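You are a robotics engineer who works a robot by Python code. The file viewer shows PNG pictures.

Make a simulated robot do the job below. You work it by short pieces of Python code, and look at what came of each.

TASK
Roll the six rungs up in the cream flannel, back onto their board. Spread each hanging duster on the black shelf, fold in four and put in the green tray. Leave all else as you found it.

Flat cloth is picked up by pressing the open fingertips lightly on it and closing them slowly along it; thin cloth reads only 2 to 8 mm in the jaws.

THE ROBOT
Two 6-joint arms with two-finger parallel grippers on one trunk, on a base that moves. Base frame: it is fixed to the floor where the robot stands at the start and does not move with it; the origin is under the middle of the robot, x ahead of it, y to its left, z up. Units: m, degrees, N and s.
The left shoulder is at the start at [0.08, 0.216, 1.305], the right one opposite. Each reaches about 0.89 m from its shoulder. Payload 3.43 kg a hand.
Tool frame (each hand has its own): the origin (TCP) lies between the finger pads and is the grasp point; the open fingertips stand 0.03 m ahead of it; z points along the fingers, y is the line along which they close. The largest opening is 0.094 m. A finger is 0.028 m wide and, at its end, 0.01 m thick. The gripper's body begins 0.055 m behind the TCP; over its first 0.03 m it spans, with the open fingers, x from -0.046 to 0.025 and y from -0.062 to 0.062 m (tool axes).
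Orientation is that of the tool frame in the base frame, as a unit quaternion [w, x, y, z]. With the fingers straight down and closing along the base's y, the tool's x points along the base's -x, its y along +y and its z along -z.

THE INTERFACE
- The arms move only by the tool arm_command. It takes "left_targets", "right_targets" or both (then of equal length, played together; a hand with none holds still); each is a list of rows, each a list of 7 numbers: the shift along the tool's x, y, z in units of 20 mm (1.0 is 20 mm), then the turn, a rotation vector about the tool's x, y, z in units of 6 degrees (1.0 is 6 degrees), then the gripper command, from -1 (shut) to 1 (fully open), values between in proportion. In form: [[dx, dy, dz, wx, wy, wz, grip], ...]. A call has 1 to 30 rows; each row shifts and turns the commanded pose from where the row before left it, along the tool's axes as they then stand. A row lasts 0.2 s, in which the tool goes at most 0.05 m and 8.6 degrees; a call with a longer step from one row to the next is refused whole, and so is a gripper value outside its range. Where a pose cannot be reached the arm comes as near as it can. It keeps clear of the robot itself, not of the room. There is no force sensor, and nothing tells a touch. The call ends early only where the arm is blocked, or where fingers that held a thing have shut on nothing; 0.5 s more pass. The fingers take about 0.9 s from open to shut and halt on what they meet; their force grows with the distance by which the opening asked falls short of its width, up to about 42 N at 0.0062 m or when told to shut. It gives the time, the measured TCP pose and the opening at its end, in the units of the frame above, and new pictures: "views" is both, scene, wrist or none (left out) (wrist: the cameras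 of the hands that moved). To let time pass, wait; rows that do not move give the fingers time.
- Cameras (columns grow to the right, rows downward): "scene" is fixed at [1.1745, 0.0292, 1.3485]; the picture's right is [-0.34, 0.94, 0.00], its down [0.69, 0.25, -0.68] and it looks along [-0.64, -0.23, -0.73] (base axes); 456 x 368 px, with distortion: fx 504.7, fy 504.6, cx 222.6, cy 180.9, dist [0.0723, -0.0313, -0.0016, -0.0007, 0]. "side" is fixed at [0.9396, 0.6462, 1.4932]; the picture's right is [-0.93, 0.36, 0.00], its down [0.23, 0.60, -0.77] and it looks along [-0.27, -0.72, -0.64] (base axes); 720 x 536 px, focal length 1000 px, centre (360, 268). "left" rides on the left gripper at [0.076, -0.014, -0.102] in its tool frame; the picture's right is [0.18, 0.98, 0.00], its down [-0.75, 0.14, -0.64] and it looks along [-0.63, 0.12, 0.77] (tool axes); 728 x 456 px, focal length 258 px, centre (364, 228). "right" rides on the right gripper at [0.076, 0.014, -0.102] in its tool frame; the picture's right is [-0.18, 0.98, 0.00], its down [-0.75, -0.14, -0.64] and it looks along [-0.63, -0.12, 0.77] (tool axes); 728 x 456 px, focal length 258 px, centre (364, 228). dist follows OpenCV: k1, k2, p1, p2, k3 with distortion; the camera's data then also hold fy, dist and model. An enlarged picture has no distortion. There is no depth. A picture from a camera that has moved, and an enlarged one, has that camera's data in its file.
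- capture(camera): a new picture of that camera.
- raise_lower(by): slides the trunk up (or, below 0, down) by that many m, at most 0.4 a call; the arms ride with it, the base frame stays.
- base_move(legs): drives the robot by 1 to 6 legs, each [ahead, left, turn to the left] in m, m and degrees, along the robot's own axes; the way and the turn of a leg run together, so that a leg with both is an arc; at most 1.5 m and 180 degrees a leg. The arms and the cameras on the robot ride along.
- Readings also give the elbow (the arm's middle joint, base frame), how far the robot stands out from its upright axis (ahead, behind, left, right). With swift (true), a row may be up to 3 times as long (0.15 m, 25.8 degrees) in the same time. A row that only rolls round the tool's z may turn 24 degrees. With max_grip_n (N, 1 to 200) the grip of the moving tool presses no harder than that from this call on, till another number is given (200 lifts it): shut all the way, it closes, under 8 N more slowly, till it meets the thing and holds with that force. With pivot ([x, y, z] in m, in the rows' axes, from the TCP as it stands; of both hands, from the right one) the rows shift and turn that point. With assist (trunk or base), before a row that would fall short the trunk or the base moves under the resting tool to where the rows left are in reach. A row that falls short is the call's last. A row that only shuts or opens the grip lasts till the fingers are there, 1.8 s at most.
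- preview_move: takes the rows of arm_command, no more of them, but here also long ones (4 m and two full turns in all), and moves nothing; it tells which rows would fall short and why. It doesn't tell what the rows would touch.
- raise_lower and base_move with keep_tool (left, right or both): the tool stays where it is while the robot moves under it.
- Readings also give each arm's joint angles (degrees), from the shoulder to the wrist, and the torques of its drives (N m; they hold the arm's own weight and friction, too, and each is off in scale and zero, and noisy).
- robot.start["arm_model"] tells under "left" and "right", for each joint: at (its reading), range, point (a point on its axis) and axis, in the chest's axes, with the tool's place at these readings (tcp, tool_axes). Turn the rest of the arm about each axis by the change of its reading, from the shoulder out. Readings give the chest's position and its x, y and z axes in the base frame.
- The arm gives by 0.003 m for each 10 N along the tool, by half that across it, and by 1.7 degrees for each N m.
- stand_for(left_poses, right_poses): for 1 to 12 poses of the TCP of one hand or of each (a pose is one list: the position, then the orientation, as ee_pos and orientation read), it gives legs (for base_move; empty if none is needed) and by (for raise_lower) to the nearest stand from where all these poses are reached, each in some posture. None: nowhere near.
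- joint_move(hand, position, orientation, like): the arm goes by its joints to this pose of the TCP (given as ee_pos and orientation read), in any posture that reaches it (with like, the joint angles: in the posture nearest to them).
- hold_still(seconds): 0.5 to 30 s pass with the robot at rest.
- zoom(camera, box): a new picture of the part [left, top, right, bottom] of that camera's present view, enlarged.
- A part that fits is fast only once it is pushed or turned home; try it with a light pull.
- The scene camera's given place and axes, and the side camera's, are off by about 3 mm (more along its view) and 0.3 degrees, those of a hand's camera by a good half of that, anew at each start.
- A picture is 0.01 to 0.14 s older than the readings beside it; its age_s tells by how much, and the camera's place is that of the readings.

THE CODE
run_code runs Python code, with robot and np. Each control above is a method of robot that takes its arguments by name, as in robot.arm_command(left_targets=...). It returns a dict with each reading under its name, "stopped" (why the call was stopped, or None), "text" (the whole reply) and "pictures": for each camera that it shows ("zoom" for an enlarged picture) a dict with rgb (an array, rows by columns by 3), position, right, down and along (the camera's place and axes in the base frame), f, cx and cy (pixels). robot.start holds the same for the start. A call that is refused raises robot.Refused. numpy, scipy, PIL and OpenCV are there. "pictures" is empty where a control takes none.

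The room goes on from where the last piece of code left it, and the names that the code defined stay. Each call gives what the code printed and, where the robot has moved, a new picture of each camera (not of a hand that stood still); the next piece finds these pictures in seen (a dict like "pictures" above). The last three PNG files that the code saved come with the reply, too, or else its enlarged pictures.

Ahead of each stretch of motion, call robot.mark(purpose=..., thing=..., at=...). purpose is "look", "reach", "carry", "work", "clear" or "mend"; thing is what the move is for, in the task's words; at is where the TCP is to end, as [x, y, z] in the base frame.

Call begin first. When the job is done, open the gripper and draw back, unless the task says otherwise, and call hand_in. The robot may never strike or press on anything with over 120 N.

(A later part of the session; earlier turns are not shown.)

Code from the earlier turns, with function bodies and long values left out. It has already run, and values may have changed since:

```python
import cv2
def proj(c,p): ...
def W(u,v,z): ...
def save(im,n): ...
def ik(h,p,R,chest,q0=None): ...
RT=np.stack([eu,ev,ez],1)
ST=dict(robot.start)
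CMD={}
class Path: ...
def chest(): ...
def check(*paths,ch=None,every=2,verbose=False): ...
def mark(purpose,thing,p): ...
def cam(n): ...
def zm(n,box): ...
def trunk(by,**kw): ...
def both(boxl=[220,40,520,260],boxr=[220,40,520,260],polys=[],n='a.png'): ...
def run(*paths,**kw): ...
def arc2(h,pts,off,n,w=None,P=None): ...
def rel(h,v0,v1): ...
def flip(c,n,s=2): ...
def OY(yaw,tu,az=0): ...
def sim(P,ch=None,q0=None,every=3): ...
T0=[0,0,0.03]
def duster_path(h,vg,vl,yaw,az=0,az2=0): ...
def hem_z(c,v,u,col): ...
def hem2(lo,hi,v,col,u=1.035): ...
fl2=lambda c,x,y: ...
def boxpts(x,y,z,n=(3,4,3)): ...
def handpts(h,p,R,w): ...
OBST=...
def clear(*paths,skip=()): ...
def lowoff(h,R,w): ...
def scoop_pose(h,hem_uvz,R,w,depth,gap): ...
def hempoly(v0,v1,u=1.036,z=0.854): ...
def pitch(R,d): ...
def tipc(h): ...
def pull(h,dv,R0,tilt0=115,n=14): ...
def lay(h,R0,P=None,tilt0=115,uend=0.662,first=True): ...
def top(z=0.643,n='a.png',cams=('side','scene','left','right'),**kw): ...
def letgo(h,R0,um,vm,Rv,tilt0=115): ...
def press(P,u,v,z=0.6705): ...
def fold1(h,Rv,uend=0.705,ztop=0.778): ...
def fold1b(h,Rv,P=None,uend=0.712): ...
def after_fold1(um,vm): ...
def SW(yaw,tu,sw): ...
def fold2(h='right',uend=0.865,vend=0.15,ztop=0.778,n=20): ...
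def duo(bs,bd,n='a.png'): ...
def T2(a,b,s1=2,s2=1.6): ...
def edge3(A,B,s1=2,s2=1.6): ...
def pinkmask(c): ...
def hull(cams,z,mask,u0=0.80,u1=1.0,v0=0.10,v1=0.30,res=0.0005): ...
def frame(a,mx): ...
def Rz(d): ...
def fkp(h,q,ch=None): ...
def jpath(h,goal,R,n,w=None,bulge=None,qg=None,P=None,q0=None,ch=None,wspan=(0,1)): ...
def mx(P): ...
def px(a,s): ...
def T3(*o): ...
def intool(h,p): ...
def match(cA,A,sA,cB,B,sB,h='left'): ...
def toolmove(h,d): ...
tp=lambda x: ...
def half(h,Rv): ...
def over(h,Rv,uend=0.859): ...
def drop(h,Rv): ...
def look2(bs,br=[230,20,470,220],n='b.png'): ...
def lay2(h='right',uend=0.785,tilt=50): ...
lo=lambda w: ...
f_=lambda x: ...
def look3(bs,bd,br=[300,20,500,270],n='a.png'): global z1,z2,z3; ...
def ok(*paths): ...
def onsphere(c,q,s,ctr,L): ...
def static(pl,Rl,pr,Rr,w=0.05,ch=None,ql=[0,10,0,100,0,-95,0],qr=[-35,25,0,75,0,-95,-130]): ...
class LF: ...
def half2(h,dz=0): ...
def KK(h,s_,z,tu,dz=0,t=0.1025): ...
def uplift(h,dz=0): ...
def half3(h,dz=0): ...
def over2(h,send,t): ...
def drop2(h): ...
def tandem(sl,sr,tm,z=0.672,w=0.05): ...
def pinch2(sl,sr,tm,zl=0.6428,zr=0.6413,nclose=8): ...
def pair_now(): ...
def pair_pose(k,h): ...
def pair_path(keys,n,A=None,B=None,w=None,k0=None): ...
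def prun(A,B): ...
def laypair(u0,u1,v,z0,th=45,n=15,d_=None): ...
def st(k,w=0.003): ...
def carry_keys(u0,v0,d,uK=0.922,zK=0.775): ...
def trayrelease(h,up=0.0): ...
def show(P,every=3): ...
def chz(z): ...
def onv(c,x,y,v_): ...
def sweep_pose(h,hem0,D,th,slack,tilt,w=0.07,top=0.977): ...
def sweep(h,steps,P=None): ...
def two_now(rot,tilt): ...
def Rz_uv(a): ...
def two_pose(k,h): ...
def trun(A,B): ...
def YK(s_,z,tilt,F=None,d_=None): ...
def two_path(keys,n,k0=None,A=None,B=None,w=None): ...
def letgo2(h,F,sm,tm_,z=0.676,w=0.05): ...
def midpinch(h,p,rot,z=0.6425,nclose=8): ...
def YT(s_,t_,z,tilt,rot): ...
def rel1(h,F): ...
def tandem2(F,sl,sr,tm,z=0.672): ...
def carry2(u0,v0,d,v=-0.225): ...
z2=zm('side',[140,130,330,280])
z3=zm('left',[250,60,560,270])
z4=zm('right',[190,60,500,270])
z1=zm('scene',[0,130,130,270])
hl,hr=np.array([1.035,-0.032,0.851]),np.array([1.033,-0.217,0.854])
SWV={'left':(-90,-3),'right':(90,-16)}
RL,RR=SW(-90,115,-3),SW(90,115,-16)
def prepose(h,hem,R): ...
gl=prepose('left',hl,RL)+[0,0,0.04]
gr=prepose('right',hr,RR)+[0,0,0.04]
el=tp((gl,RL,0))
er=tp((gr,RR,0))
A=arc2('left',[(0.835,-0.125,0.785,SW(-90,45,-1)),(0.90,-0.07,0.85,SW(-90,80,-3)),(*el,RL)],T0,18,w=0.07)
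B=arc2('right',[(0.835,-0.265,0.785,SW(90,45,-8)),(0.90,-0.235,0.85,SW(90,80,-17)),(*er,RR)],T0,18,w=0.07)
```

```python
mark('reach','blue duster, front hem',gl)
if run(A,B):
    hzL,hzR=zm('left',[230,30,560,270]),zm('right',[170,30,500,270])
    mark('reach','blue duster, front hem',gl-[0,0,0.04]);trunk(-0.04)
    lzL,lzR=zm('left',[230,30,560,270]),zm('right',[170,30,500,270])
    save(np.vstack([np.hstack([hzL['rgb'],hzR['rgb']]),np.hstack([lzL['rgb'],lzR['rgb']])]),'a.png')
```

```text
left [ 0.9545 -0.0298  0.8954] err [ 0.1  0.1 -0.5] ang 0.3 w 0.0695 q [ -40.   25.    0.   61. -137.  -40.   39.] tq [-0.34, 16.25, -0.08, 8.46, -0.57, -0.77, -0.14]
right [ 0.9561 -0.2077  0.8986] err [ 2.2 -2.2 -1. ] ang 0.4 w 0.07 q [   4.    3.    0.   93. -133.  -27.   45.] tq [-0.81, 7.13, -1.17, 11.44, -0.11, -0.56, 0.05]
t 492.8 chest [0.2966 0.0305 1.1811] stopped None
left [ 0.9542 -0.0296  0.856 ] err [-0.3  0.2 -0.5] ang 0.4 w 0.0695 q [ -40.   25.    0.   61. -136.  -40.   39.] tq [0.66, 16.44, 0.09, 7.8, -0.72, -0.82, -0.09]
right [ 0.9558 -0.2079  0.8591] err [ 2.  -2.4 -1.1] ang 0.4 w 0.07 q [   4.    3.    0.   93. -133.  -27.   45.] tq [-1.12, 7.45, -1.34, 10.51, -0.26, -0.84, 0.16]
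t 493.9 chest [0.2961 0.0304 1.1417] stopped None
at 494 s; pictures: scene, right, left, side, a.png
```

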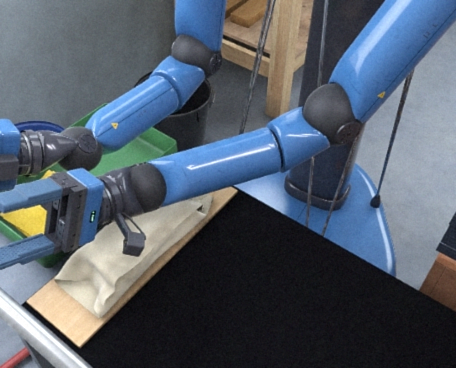

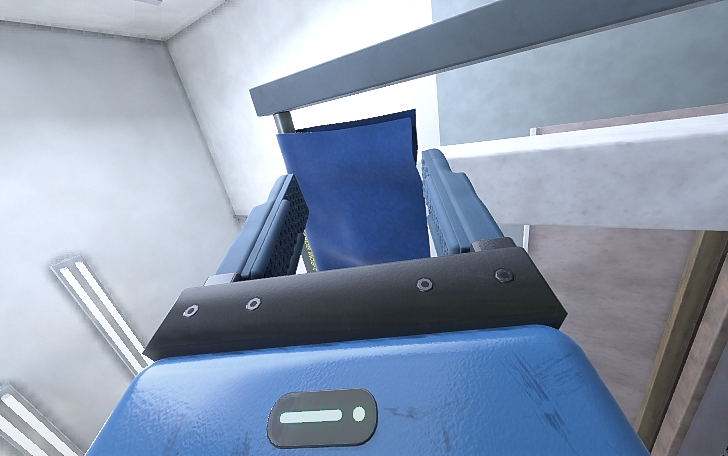

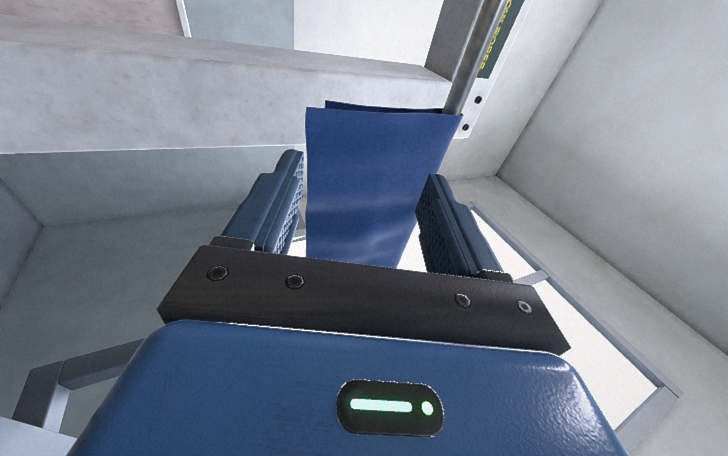

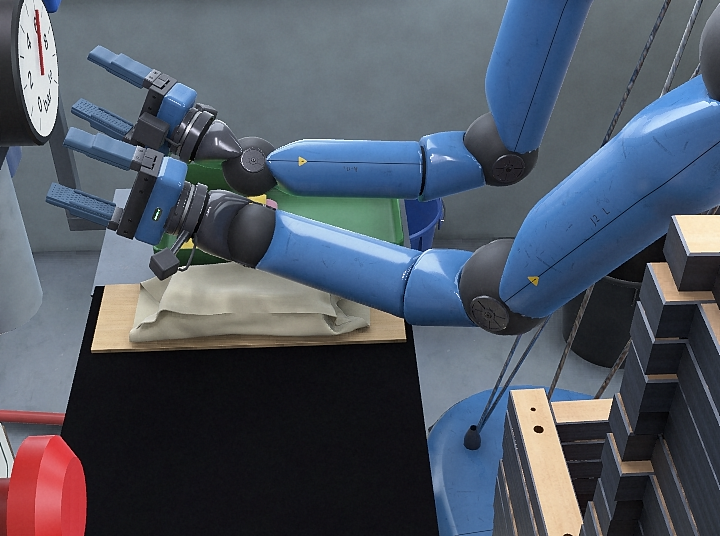

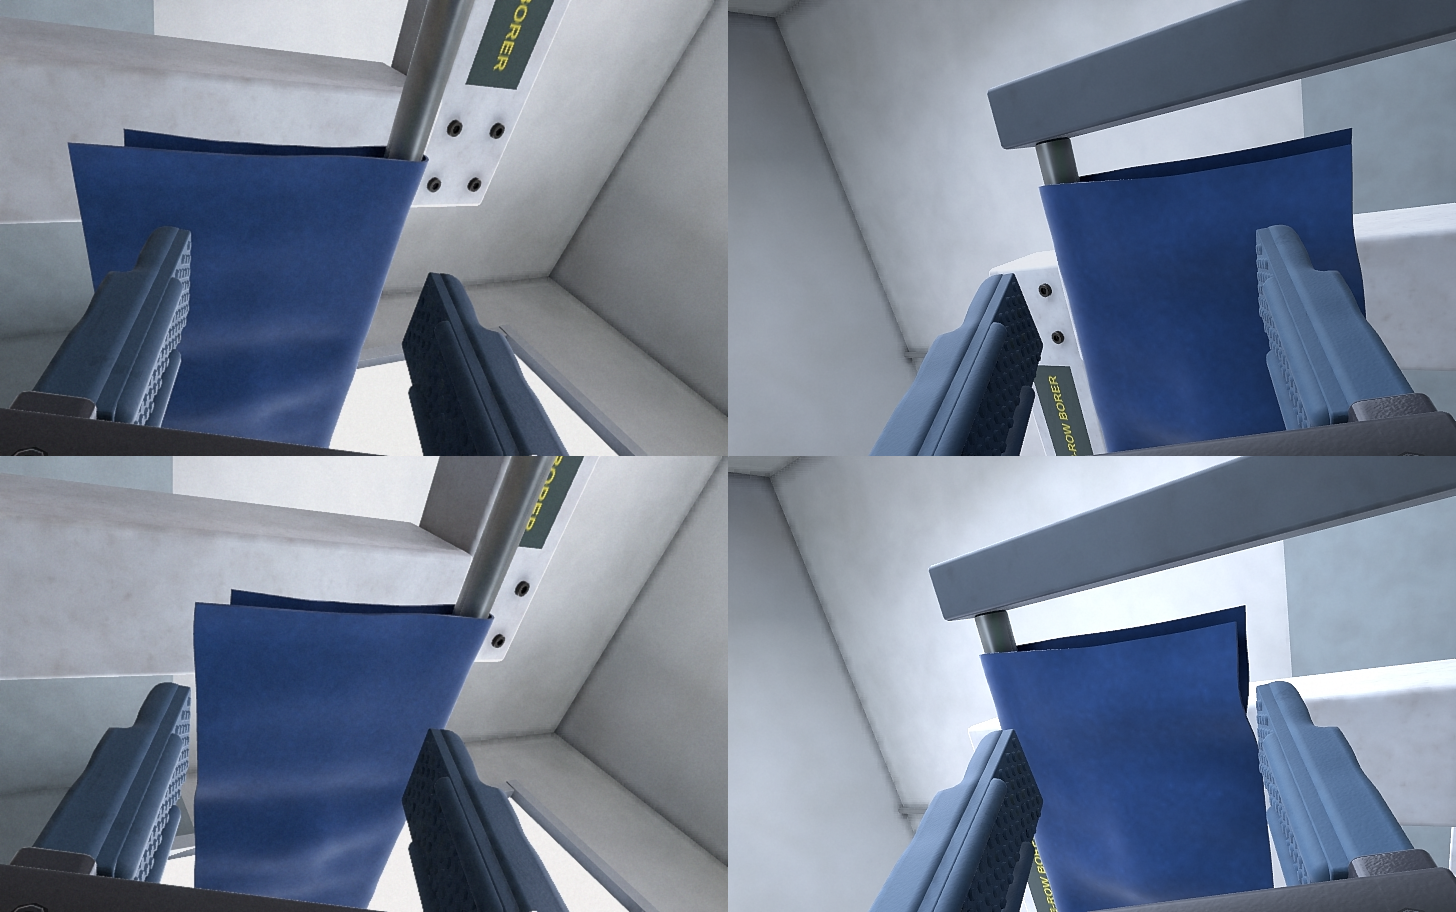

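```python
print('front left',T3((hzL,(69,142),1),(lzL,(194,602-456),1)))
print('back left',T3((hzL,(124,128),1),(lzL,(231,589-456),1)))
print('front right',T3((hzR,(1351-728,144),1),(lzR,(1237-728,621-456),1)))
print('back right',T3((hzR,(1352-728,128),1),(lzR,(1246-728,605-456),1)))
print('post top',T3((hzR,(1001-728,149),1),(lzR,(944-728,620-456),1)),T3((hzR,(988-728,93),1),(lzR,(929-728,569-456),1)))
def hemline(c,vs,u,side):
    out=[]
    for v_ in vs:
        zs=np.arange(0.875,0.835,-0.0002);q=proj(c,np.array([W(u,v_,z) for z in zs])).astype(np.float32)
        p=cv2.remap(np.ascontiguousarray(c['rgb']),q[None,:,0],q[None,:,1],cv2.INTER_LINEAR)[0].astype(float);g=np.abs(np.diff(p.sum(1)));out.append((v_,round(zs[np.argmax(g>max(6,0.3*g.max()))],4)))
    return out
print(hemline(lzL,[-0.02,-0.03,-0.04,-0.05],1.035,0));print(hemline(lzR,[-0.23,-0.22,-0.21,-0.2,-0.19],1.033,0))
```

```text
front left (array([ 1.0451, -0.0111,  0.85  ]), [0.0, 0.0])
back left (array([ 1.0634, -0.0125,  0.8695]), [0.0, 0.0])
front right (array([ 1.0453, -0.2446,  0.8602]), [0.0001, 0.0001])
back right (array([ 1.0643, -0.2492,  0.8622]), [0.0001, 0.0001])
post top (array([ 1.0437, -0.2693,  1.0092]), [0.0001, 0.0001]) (array([ 1.0418, -0.2915,  1.0062]), [0.0002, 0.0002])
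[(-0.02, np.float64(0.8476)), (-0.03, np.float64(0.8484)), (-0.04, np.float64(0.849)), (-0.05, np.float64(0.8496))]
[(-0.23, np.float64(0.8538)), (-0.22, np.float64(0.8548)), (-0.21, np.float64(0.8558)), (-0.2, np.float64(0.8534)), (-0.19, np.float64(0.8538))]
at 494 s; pictures: none, as the robot has not moved
```

```python
HEM={'left':(np.array([1.044,-0.033,0.851]),0.017),'right':(np.array([1.044,-0.222,0.8585]),0.0145)}
out=[]
for h in ('left','right'):
    R=SW(SWV[h][0],115,SWV[h][1]);hem,D=HEM[h];P=Path(h)
    P.to(scoop_pose(h,hem,R,0.07,D,0.005),via=[scoop_pose(h,hem,R,0.07,-0.008,0.010)],n=6)
    for s_ in [(0,0.002,115),(3,0.005,116),(8,0.006,117),(14,0.007,118),(20,0.007,120),(26,0.007,122),(31,0.007,123.5),(34,0.007,124)]: P.add(*sweep_pose(h,hem,D,*s_))
    out.append(P)
A,B=out;check(A,B);clear(A,B);print([ik('left',RT@x[0],x[1],chest(),ST['left_joint angles'])[2][5]@RT for x in A.P[::3]])
if ok(A,B):
    mark('reach','blue duster, front corners',A.last[0]);run(A,B)
    both([260,90,480,260],[280,70,500,250])
```

```text
rows 14 ik err {'left': np.float64(0.0), 'right': np.float64(0.0)} arm gap 0.129 stack 0.134 end q {'left': [-40.0, 26.0, 0.0, 61.0, -145.0, -45.0, 45.0], 'right': [5.0, 5.0, 0.0, 94.0, -144.0, -31.0, 57.0]}
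near: {'left finger dusters': (0.0, 5), 'left body roll': (0.016, 0), 'right finger rail': (0.027, 7), 'right finger post': (0.016, 10), 'right finger dusters': (0.0, 4)}
[array([ 0.7689, -0.019 ,  0.77  ]), array([ 0.8027, -0.0201,  0.7735]), array([ 0.834 , -0.0216,  0.7862]), array([ 0.8179, -0.0216,  0.7896]), array([ 0.7892, -0.0216,  0.7835])]
left [ 0.9472 -0.0325  0.8977] err [-0.5 -0.2 -1.6] ang 0.3 w 0.0695 q [ -40.   26.    0.   62. -146.  -45.   45.] tq [0.01, 16.86, -0.03, 8.31, -0.52, -0.77, -0.17]
right [ 0.952  -0.22    0.9019] err [ 1.7 -2.2 -2.5] ang 0.3 w 0.07 q [   6.    5.    0.   94. -144.  -31.   57.] tq [-0.83, 8.11, -1.34, 10.57, -0.23, -0.89, 0.12]
t 497.1 chest [0.2965 0.0303 1.1417] stopped None
at 497 s; pictures: scene, right, left, side, a.png
```

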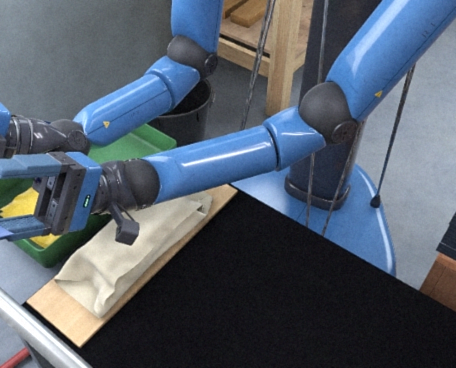

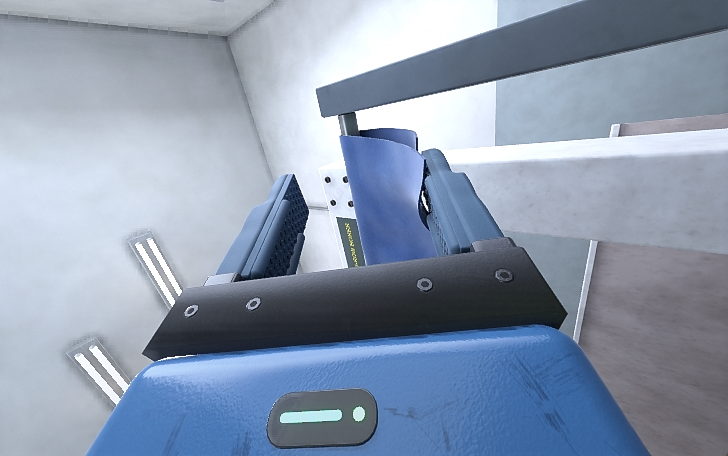

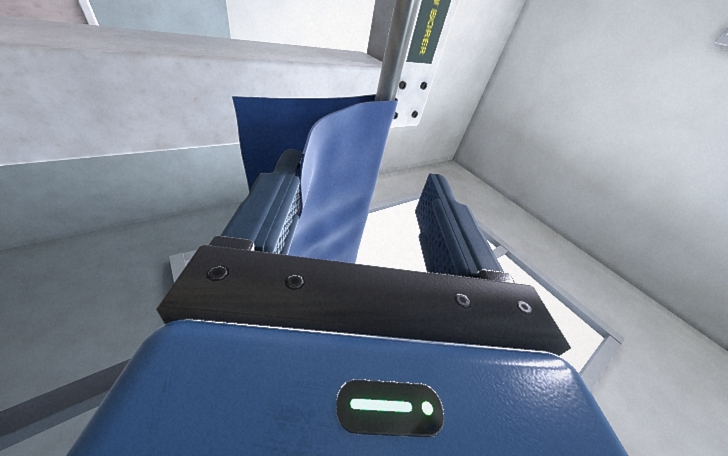

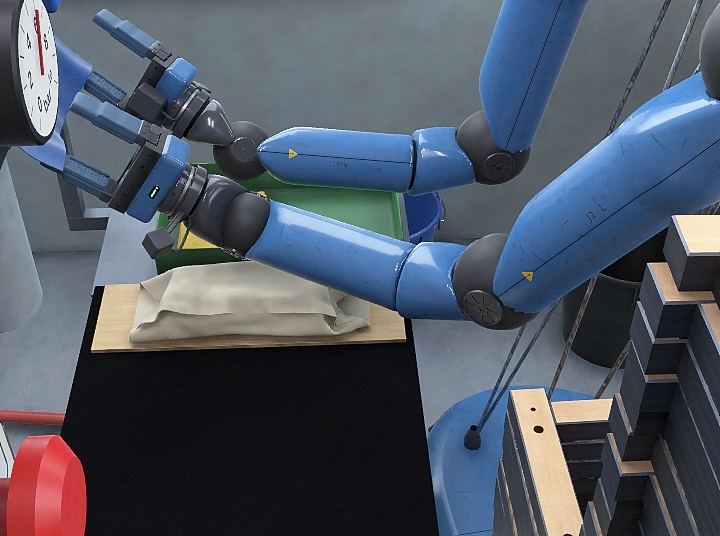

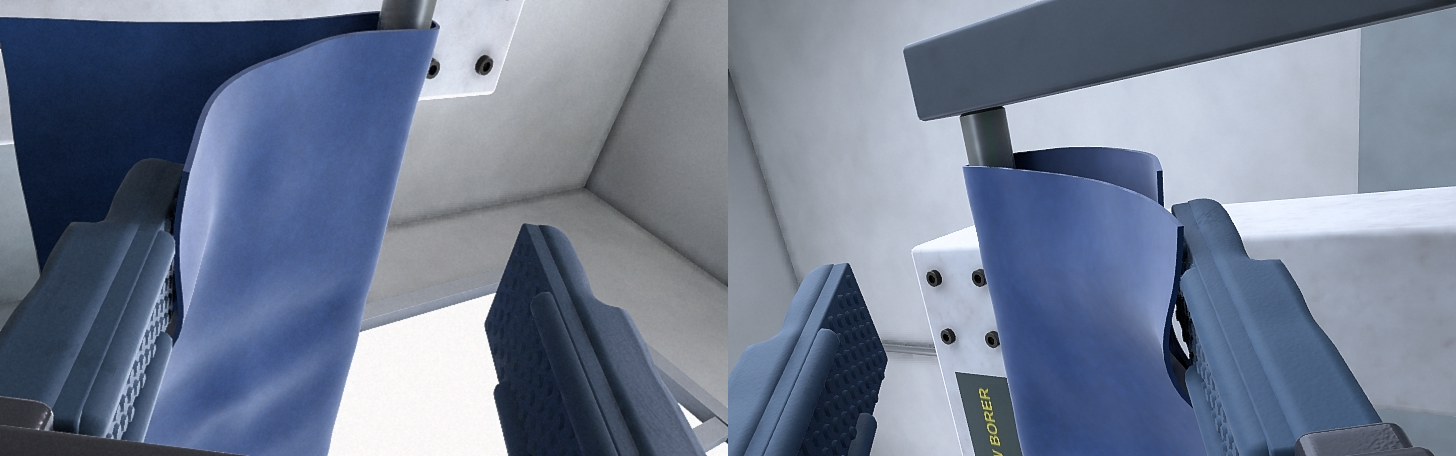

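```python
z4=zm('right',[370,110,470,230]);z2=zm('side',[0,20,140,190]);z3=cam('left')
print(proj(cam('right'),W(1.0643,-0.2492,0.8622)),proj(z3,W(1.0643,-0.2492,0.8622)))
save(np.hstack([z4['rgb'],cv2.resize(z2['rgb'],(613,456))]),'a.png')
print(T3((z2,(proj(z2,W(1.0,-0.24,0.88))),1),(z4,proj(z4,W(1.0,-0.24,0.88)),1)))
```

```text
[504.6492 112.0014] [257.393  295.0649]
(array([ 1.  , -0.24,  0.88]), [0.0, 0.0])
at 497 s; pictures: a.png
```

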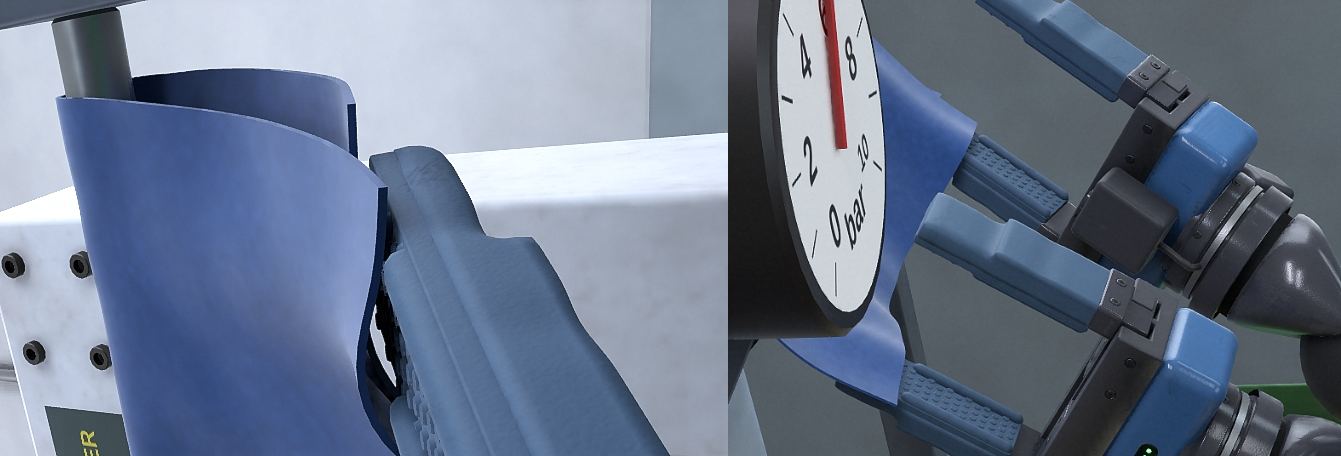

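```python
s2=456/536
a=T3((z4,(383,188),1),(z2,(977-728,122),s2));b=T3((z4,(352,104),1),(z2,(938-728,92),s2));print(a,intool('right',a[0]),b,intool('right',b[0]))
z2b=zm('side',[40,40,110,110]);z4b=zm('right',[400,125,445,215]);save(np.hstack([z4b['rgb'],cv2.resize(z2b['rgb'],(613,456))]),'a.png')
```

```text
(array([ 0.9745, -0.2401,  0.878 ]), [0.0, 0.0]) [17.9 32.3 10.8] (array([ 0.992 , -0.2482,  0.8898]), [0.0, 0.0]) [19.8 32.2 33.3]
at 497 s; pictures: a.png
```

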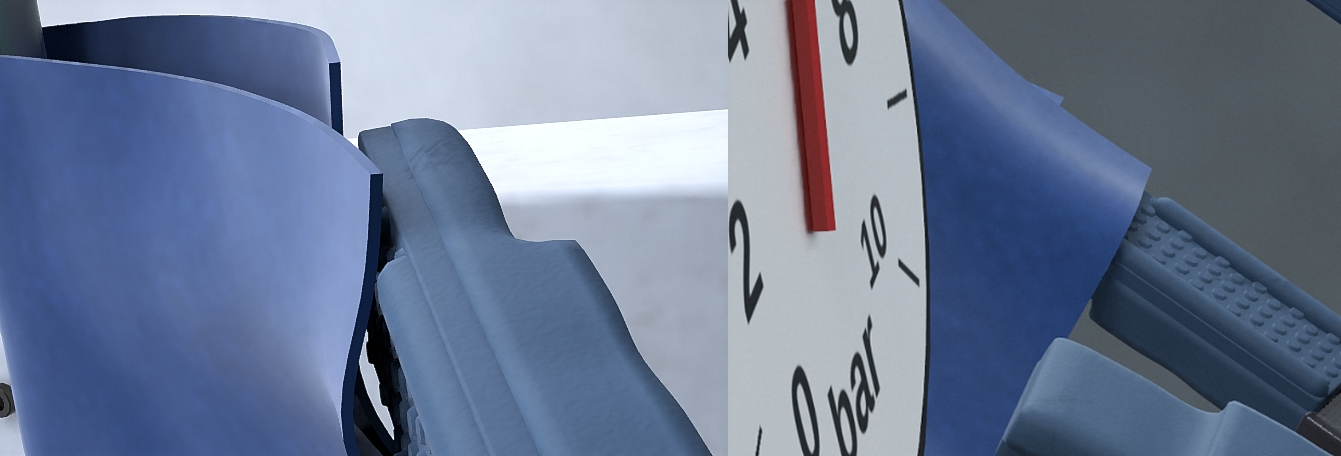

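```python
p,R,w=CMD['right'];a_=RT.T@R[:,2]
B=Path('right').to(p-0.013*a_,n=4).wait(1)
mark('mend','blue duster, back hem off the finger',B.last[0]);run(B)
z2b=zm('side',[20,20,130,130]);z4b=zm('right',[370,90,520,230]);save(np.hstack([z4b['rgb'],cv2.resize(z2b['rgb'],(613,456))]),'a.png')
```

```text
left [ 0.9476 -0.0323  0.8979] err [-0.1  0.1 -1.4] ang 0.2 w 0.0695 q [ -40.   26.    0.   62. -146.  -45.   45.] tq [-0.27, 17.08, 0.01, 8.22, -0.54, -0.83, -0.13]
right [ 0.9416 -0.2167  0.8956] err [ 1.7 -2.6 -1.8] ang 0.3 w 0.07 q [   5.    3.    0.   94. -144.  -32.   57.] tq [-0.62, 7.3, -1.25, 11.15, -0.14, -0.77, 0.09]
t 498.2 chest [0.2964 0.0304 1.1417] stopped None
at 499 s; pictures: scene, right, side, a.png
```

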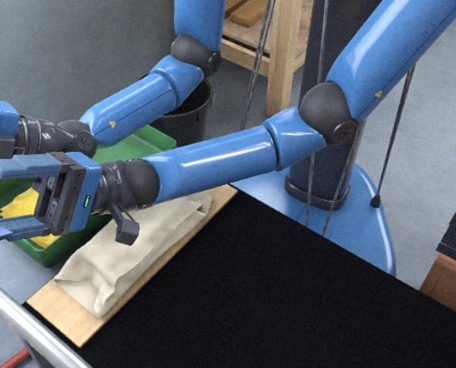

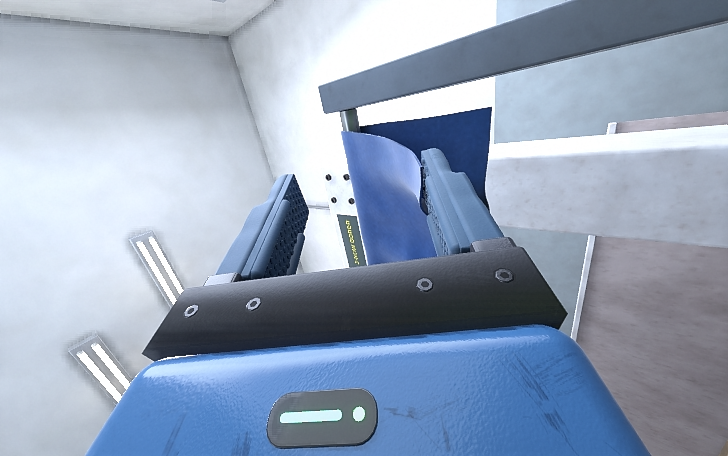

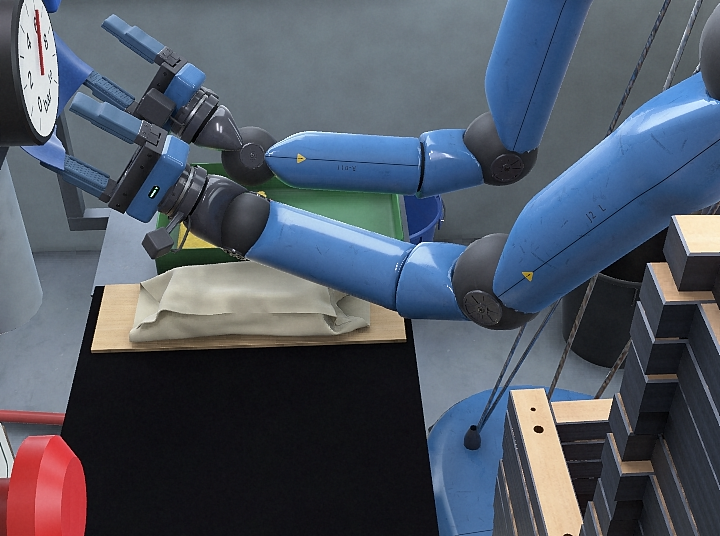

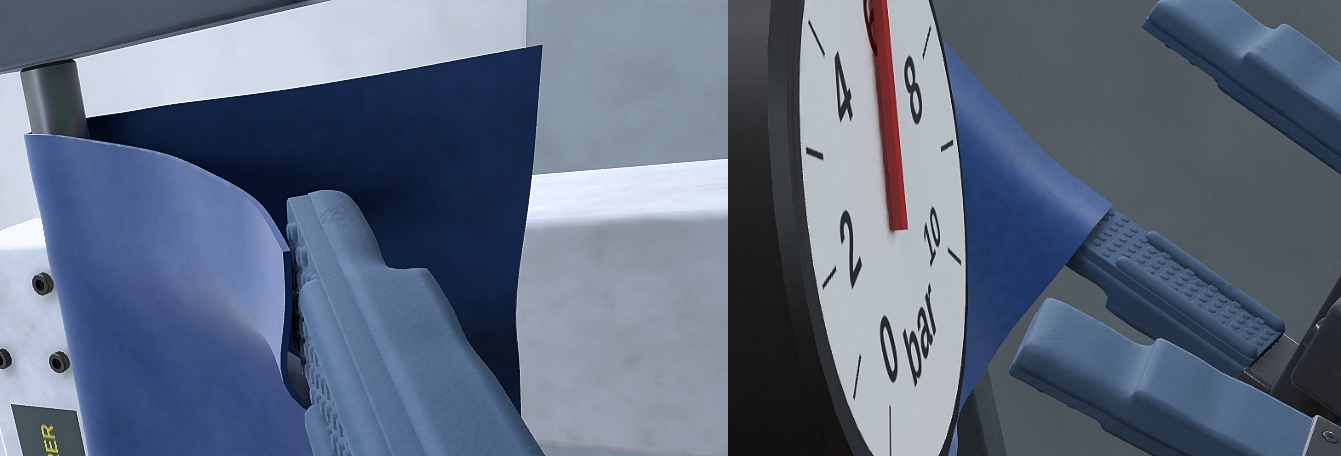

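```python
a=T3((z4b,(286,251),1),(z2b,(1112-728,206),456/536));print(a,intool('right',a[0]))
out=[]
for h,fw in (('left',-0.002),('right',0.004)):
    p,R,w=CMD[h];n_=RT.T@R[:,1]*np.sign(R[2,1]);a_=RT.T@R[:,2]
    out.append(Path(h).to(p-0.008*n_+fw*a_,w=0,n=8,ease=False).wait(2))
A,B=out
if intool('right',a[0])[2]<24 and ok(A,B):
    mark('reach','blue duster, front corners',A.last[0]);run(A,B)
    both([310,115,420,215],[310,115,420,215])
```

```text
(array([ 0.972 , -0.2314,  0.8774]), [0.0006, 0.0006]) [ 9.9 32.  18.7]
left [ 0.951  -0.0325  0.8905] err [ 0.5 -0.3 -1. ] ang 0.3 w 0.0019 q [ -40.   27.    0.   59. -147.  -47.   47.] tq [-0.07, 17.81, 0.07, 7.79, -0.64, -0.88, -0.16]
right [ 0.9493 -0.2182  0.8905] err [ 1.7 -3.  -2.4] ang 0.3 w 0.002 q [   5.    4.    0.   92. -146.  -32.   59.] tq [-0.45, 7.46, -1.23, 11.68, -0.23, -0.73, 0.16]
t 504.0 chest [0.2964 0.0304 1.1417] stopped None
at 504 s; pictures: scene, right, left, side, a.png
```

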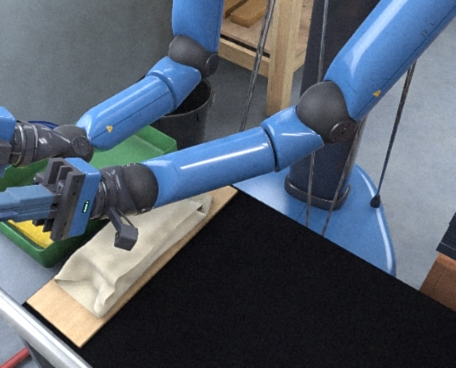

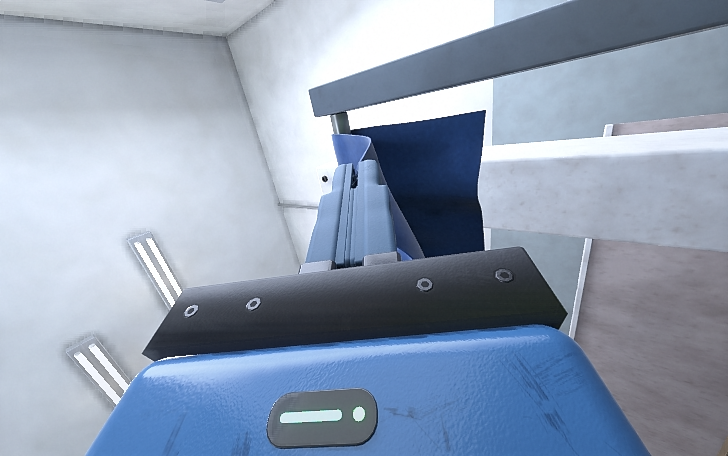

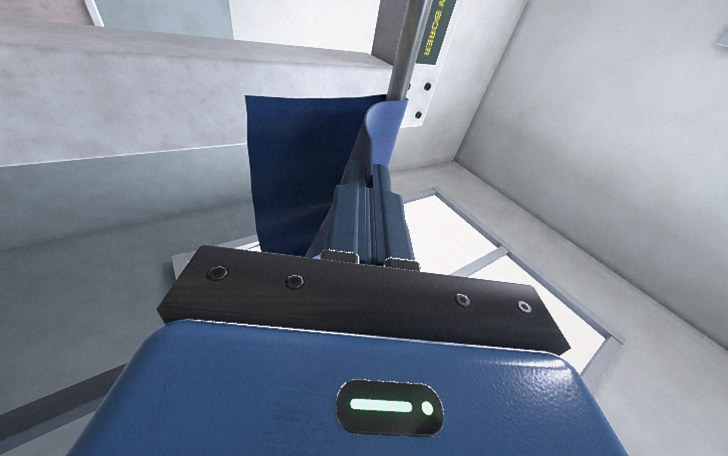

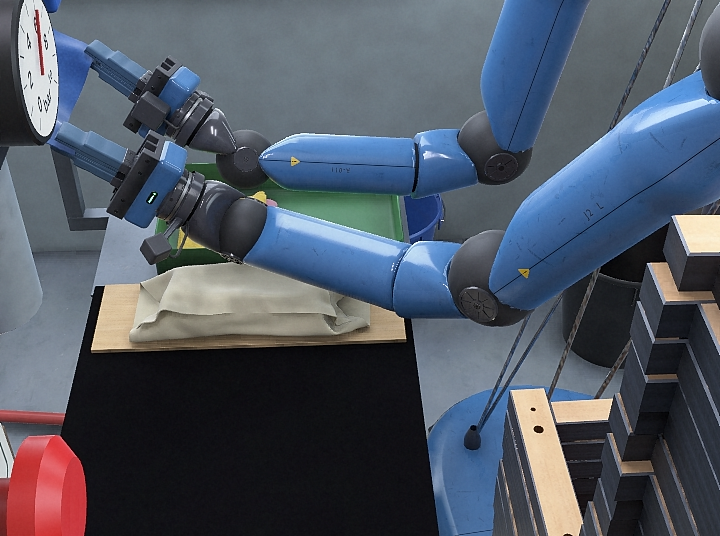

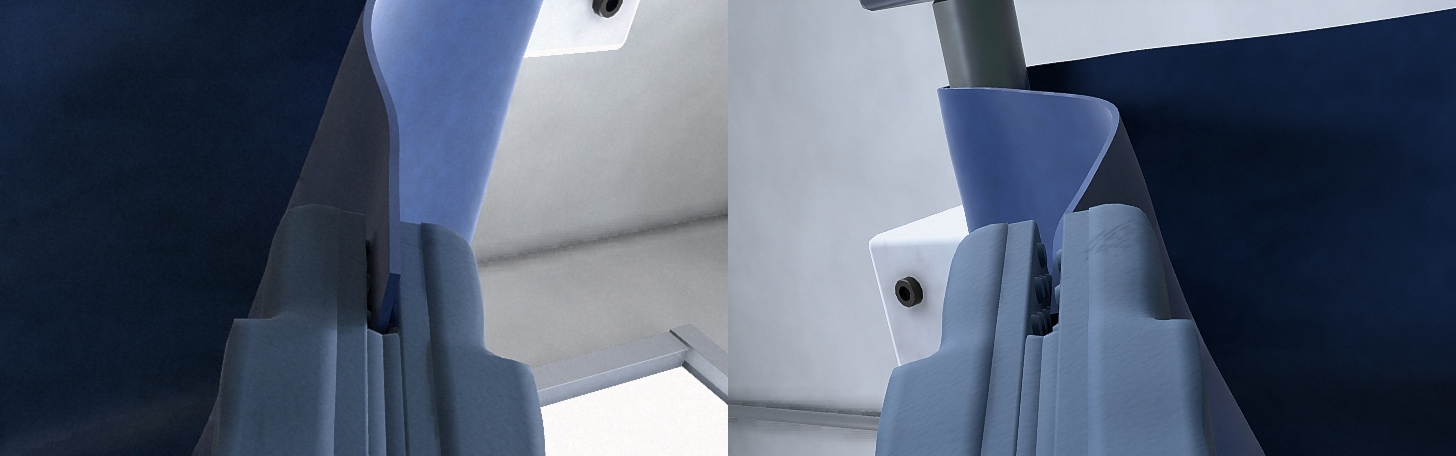

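```python
k=two_now(0,124);print(k,tipc('left'),tipc('right'));d=k[5]-0.001
Bf=LF((0.845,0.185),-4)
def BK(s_,z,tilt): return (*Bf.p(s_,0,z),Bf.rot,tilt,d)
up=np.array([0,0,0.04]);k0=k.copy();k0[2]+=0.04
def shifted(h): return Path(h,(CMD[h][0]+up,CMD[h][1],CMD[h][2]))
keys=[(0.915,-0.11,0.965,0,104,d),(0.862,-0.05,0.98,0,86,d),(0.86,0.05,0.982,0,78,d),(0.905,0.14,0.965,-2,73,d),BK(0.105,0.93,70)]
A,B=two_path(keys,26,k0=k0,A=shifted('left'),B=shifted('right'))
ch=chz(1.1817);qa=sim(A,ch=ch,every=5);qb=sim(B,ch=ch,every=5);check(A,B,ch=ch);clear(A,B)
A2,B2=two_path([BK(0.055,0.895,66),BK(-0.005,0.868,60),BK(-0.075,0.805,51),BK(-0.14,0.726,39),BK(-0.193,0.659,27)],24,k0=A.key,A=Path('left',A.last),B=Path('right',B.last))
sim(A2,ch=ch,q0=qa,every=8);sim(B2,ch=ch,q0=qb,every=8);clear(A2,B2)
S_=dict(ST);ST['left_joint angles']=qa;ST['right_joint angles']=qb;check(A2,B2,ch=ch);ST.update(S_)
```

```text
[  0.9734  -0.1287   0.9087   0.     124.       0.1898] [ 0.9753 -0.0338  0.9083] [ 0.9715 -0.2235  0.9091]
   0 [ 0.95  -0.032  0.932] [ -40.   27.    0.   59. -147.  -47.   47.] 0.0 elbow [0.52 0.15 0.88]
   5 [ 0.904 -0.021  0.951] [ -43.   15.    0.   89. -103.  -32.    2.] 0.0 elbow [0.45 0.18 0.84]
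   10 [0.844 0.024 0.977] [-44.   7.   0. 117. -50. -47. -51.] 0.0 elbow [0.41 0.2  0.83]
   15 [0.827 0.124 0.988] [-31.   3.   0. 133. -23. -60. -73.] 0.0 elbow [0.4  0.23 0.82]
   20 [0.868 0.223 0.979] [-10.   7.   0. 130.   2. -64. -91.] 0.0 elbow [0.43 0.25 0.83]
   25 [0.921 0.27  0.946] [  -1.   13.    0.  118.   14.  -61. -100.] 0.0 elbow [0.46 0.27 0.84]
   26 [0.928 0.275 0.94 ] [  -1.   14.    0.  116.   15.  -61. -101.] 0.0 elbow [0.47 0.27 0.84]
left max step [ 5.  3.  0.  6. 13.  5. 13.] err 0.0 J5 -147.0 15.0 J7 -101.0 47.0
   0 [ 0.948 -0.215  0.933] [   5.    4.    0.   93. -145.  -33.   59.] 0.0 elbow [ 0.46 -0.17  0.82]
   5 [ 0.901 -0.203  0.952] [  2.  -6.   0. 115. -90. -21.  -1.] 0.0 elbow [ 0.4  -0.17  0.82]
   10 [ 0.843 -0.158  0.977] [ -9. -10.   0. 136. -47. -47. -54.] 0.0 elbow [ 0.38 -0.18  0.82]
   15 [ 0.827 -0.058  0.988] [-30.   1.   0. 136. -55. -74. -58.] 0.0 elbow [ 0.44 -0.15  0.82]
   20 [0.864 0.041 0.979] [-38.  16.   0. 118. -60. -83. -54.] 0.0 elbow [ 0.5  -0.08  0.84]
   25 [0.91  0.088 0.946] [-38.  24.   0. 100. -61. -82. -46.] 0.0 elbow [ 0.53 -0.05  0.87]
   26 [0.917 0.094 0.94 ] [-38.  25.   0.  98. -61. -82. -44.] 0.0 elbow [ 0.53 -0.04  0.87]
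right max step [ 4.  3.  0.  5. 17.  7. 19.] err 0.0 J5 -145.0 -47.0 J7 -58.0 59.0
rows 26 ik err {'left': np.float64(0.0), 'right': np.float64(0.0)} arm gap 0.136 stack 0.106 end q {'left': [-1.0, 14.0, 0.0, 116.0, 15.0, -61.0, -101.0], 'right': [-38.0, 25.0, 0.0, 98.0, -61.0, -82.0, -44.0]}
near: {}
   0 [0.928 0.275 0.94 ] [  -1.   14.    0.  116.   15.  -61. -101.] 0.0 elbow [0.47 0.27 0.84]
   8 [0.821 0.283 0.883] [   3.   -1.    0.  130.   16.  -70. -103.] 0.0 elbow [0.38 0.26 0.82]
   16 [0.71  0.291 0.771] [   7.  -18.    0.  132.   16.  -74. -108.] 0.0 elbow [0.28 0.24 0.83]
   24 [0.646 0.295 0.686] [   9.  -23.    0.  126.   12.  -79. -110.] 0.0 elbow [0.25 0.23 0.83]
left max step [1. 2. 0. 2. 1. 2. 1.] err 0.0 J5 12.0 17.0 J7 -110.0 -101.0
   0 [0.917 0.094 0.94 ] [-38.  25.   0.  98. -61. -82. -44.] 0.0 elbow [ 0.53 -0.04  0.87]
   8 [0.809 0.101 0.883] [-48.  15.   0. 107. -59. -95. -43.] 0.0 elbow [ 0.48 -0.07  0.84]
   16 [0.698 0.109 0.77 ] [ -57.    7.    0.  106.  -48. -107.  -32.] 0.0 elbow [ 0.44 -0.1   0.83]
   24 [0.633 0.113 0.685] [ -60.    4.    0.  100.  -32. -108.  -24.] 0.0 elbow [ 0.43 -0.12  0.82]
right max step [2. 1. 0. 2. 2. 3. 2.] err 0.0 J5 -61.0 -32.0 J7 -44.0 -24.0
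near: {'left finger shelf': (0.013, 24), 'left body stack': (0.021, 21), 'left cam stack': (0.016, 24), 'right finger shelf': (0.01, 24)}
rows 24 ik err {'left': np.float64(0.0), 'right': np.float64(0.0)} arm gap 0.13 stack 0.073 end q {'left': [9.0, -23.0, 0.0, 126.0, 12.0, -79.0, -110.0], 'right': [-60.0, 4.0, 0.0, 100.0, -32.0, -108.0, -24.0]}
at 504 s; pictures: none, as the robot has not moved
```

```python
Bf=LF((0.852,0.177),-4)
mark('carry','blue duster, off the rail to the black shelf',CMD['left'][0]+[0,0,0.04]);trunk(0.04)
k=two_now(0,124)
A,B=two_path([(0.915,-0.11,0.965,0,104,d),(0.862,-0.05,0.98,0,86,d),(0.86,0.05,0.982,0,78,d),(0.908,0.135,0.965,-2,73,d),BK(0.10,0.93,70)],26)
if ok(A,B):
    mark('carry','blue duster, off the rail to the black shelf',A.last[0])
    if trun(A,B):
        ST.update(robot.hold_still(seconds=3))
        z1=zm('left',[20,60,240,410]);z2=zm('side',[30,320,200,520]);z3=zm('right',[480,0,728,300])
        save(np.hstack([z1['rgb'],cv2.resize(z2['rgb'],(613,456))]),'a.png');save(z3['rgb'],'b.png')
```

```text
left [ 0.9511 -0.0324  0.9302] err [ 0.6 -0.1 -1.8] ang 0.3 w 0.002 q [ -40.   27.    0.   59. -147.  -47.   47.] tq [0.19, 17.32, 0.11, 8.16, -0.47, -0.79, -0.18]
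right [ 0.9493 -0.2179  0.9303] err [ 1.7 -2.7 -3.1] ang 0.3 w 0.0019 q [   5.    4.    0.   92. -146.  -32.   59.] tq [-0.9, 7.74, -1.09, 11.3, -0.08, -0.69, 0.05]
t 505.3 chest [0.2968 0.0303 1.1822] stopped None
left [0.931  0.2676 0.9388] err [ 0.6 -0.1 -1.4] ang 0.3 w 0.002 q [  -2.   14.    0.  115.   14.  -60. -100.] tq [-0.38, 13.01, 0.02, 7.69, 0.09, 0.96, -0.08]
right [0.9211 0.0834 0.938 ] err [ 2.4 -2.6 -1.9] ang 0.2 w 0.0019 q [-37.  24.   0.  98. -60. -81. -45.] tq [-0.4, 10.93, -1.25, 9.4, -0.51, 0.84, 0.06]
t 511.7 chest [0.2963 0.0305 1.1822] stopped None
at 515 s; pictures: scene, right, left, side, a.png, b.png
```

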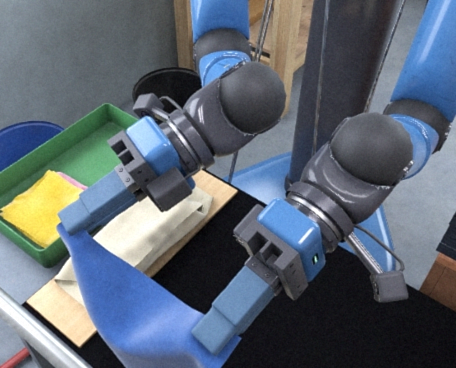

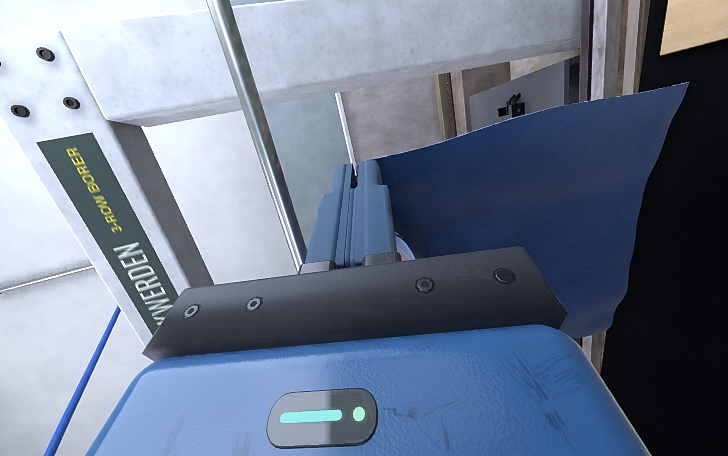

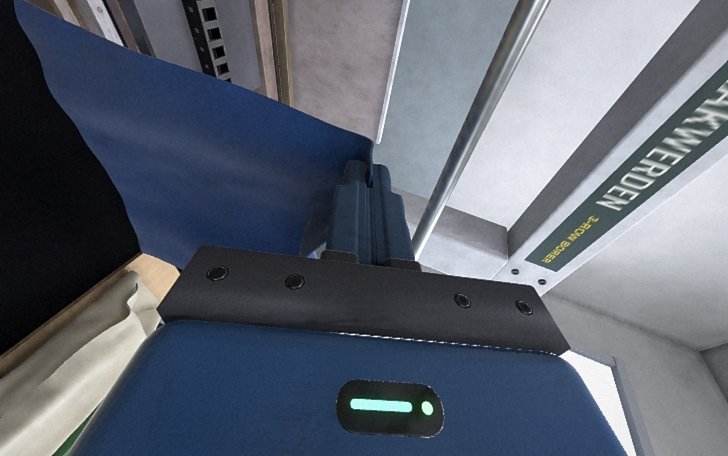

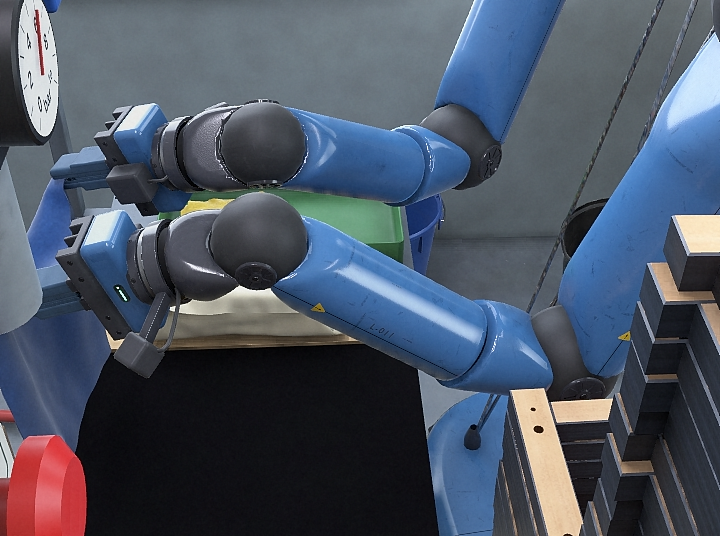

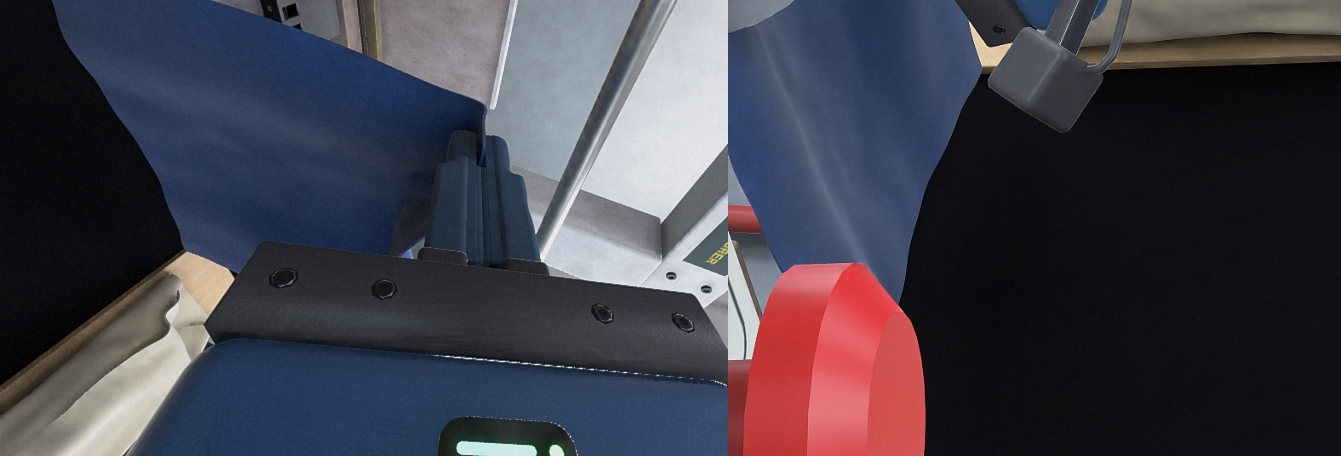

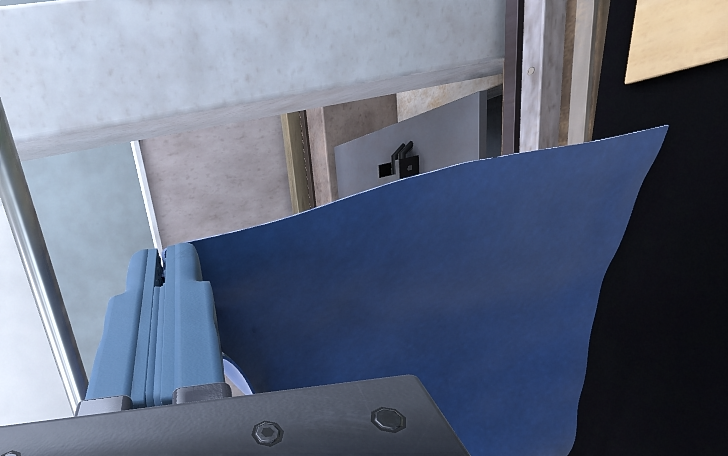

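```python
p=T3((z1,(185,250),1),(z2,(981-728,71),456/536),(z3,(668,125),1));print(p,Bf.loc(p[0]))
cl,cr=cam('left'),cam('right');p=T3((cl,(15,0),1),(cr,(609,329),1));print(p,Bf.loc(p[0]))
```

```text
(array([0.9425, 0.0607, 0.6679]), [0.0005, 0.0001, 0.0006]) [ 0.0984 -0.1097  0.6679]
(array([0.9629, 0.3035, 0.6824]), [0.0011, 0.0011]) [0.1018 0.1339 0.6824]
at 515 s; pictures: none, as the robot has not moved
```

```python
A,B=two_path([BK(0.062,0.896,66),BK(0.002,0.866,60),BK(-0.07,0.803,51),BK(-0.135,0.725,39),BK(-0.188,0.658,27)],24)
check(A,B);clear(A,B)
if ok(A,B):
    mark('work','blue duster, spread on the black shelf',A.last[0])
    if trun(A,B): Bf.view(z=0.644,a0=-0.24,a1=0.12,t0=-0.16,t1=0.18,res=0.0008)
```

```text
rows 24 ik err {'left': np.float64(0.0), 'right': np.float64(0.0)} arm gap 0.132 stack 0.082 end q {'left': [6.0, -21.0, 0.0, 124.0, 11.0, -78.0, -107.0], 'right': [-58.0, 3.0, 0.0, 100.0, -32.0, -107.0, -26.0]}
near: {'left finger shelf': (0.012, 24), 'right finger shelf': (0.009, 24)}
NOT OK right hand would fall short: row 21, 22, 23, 24 (row 21: the arm would meet the robot's body; short by 0.005 m and 1.0 degrees; no clear posture reaches the last pose from here; it does with the base 0.071 m ahead and 0.071 to the left; it does with the tool turned by [7.0, 13.0, -4.0] degrees about the base axes; with assist the robot looks for a place from which the rows are in reach) [(np.float64(0.02), np.float64(2.4)), (np.float64(0.02), np.float64(2.4))]
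at 515 s; pictures: scene, side
```

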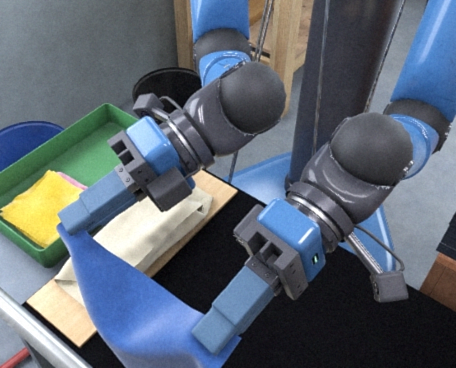

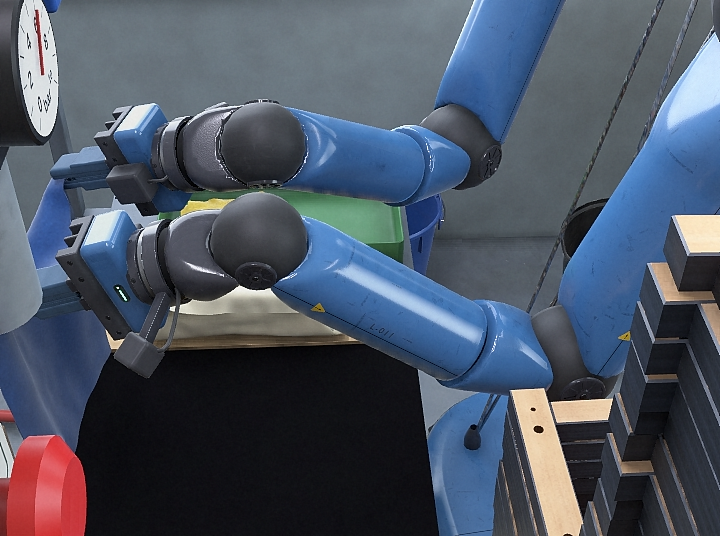

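```python
Bf=LF((0.852,0.175),0)
A,B=two_path([BK(0.066,0.897,65),BK(0.01,0.866,57),BK(-0.058,0.803,47),BK(-0.12,0.725,35),BK(-0.173,0.657,24)],24)
check(A,B);clear(A,B);sim(B,every=0)
if ok(A,B):
    mark('work','blue duster, spread on the black shelf',A.last[0])
    if trun(A,B): Bf.view(z=0.644,a0=-0.22,a1=0.14,t0=-0.16,t1=0.18,res=0.0008)
```

```text
rows 24 ik err {'left': np.float64(0.0), 'right': np.float64(0.0)} arm gap 0.136 stack 0.106 end q {'left': [-1.0, -19.0, 0.0, 123.0, 6.0, -81.0, -97.0], 'right': [-53.0, 2.0, 0.0, 102.0, -30.0, -105.0, -34.0]}
near: {'left finger shelf': (0.011, 24), 'right finger shelf': (0.008, 24)}
right max step [1. 1. 0. 2. 2. 3. 1.] err 0.0 J5 -60.0 -30.0 J7 -49.0 -34.0
left [0.6675 0.2718 0.6826] err [ 0.7  0.8 -1.8] ang 0.2 w 0.002 q [ -0. -18.   0. 123.   6. -81. -97.] tq [0.47, 2.41, -0.08, 7.18, 0.15, 0.42, -0.19]
right [0.6685 0.0872 0.6823] err [ 1.3 -1.7 -1. ] ang 0.3 w 0.0019 q [ -52.    2.    0.  102.  -29. -105.  -34.] tq [-0.34, 6.69, -1.4, 8.89, -0.24, 0.14, 0.1]
t 520.3 chest [0.2962 0.0305 1.1822] stopped None
at 520 s; pictures: scene, right, left, side, a.png
```

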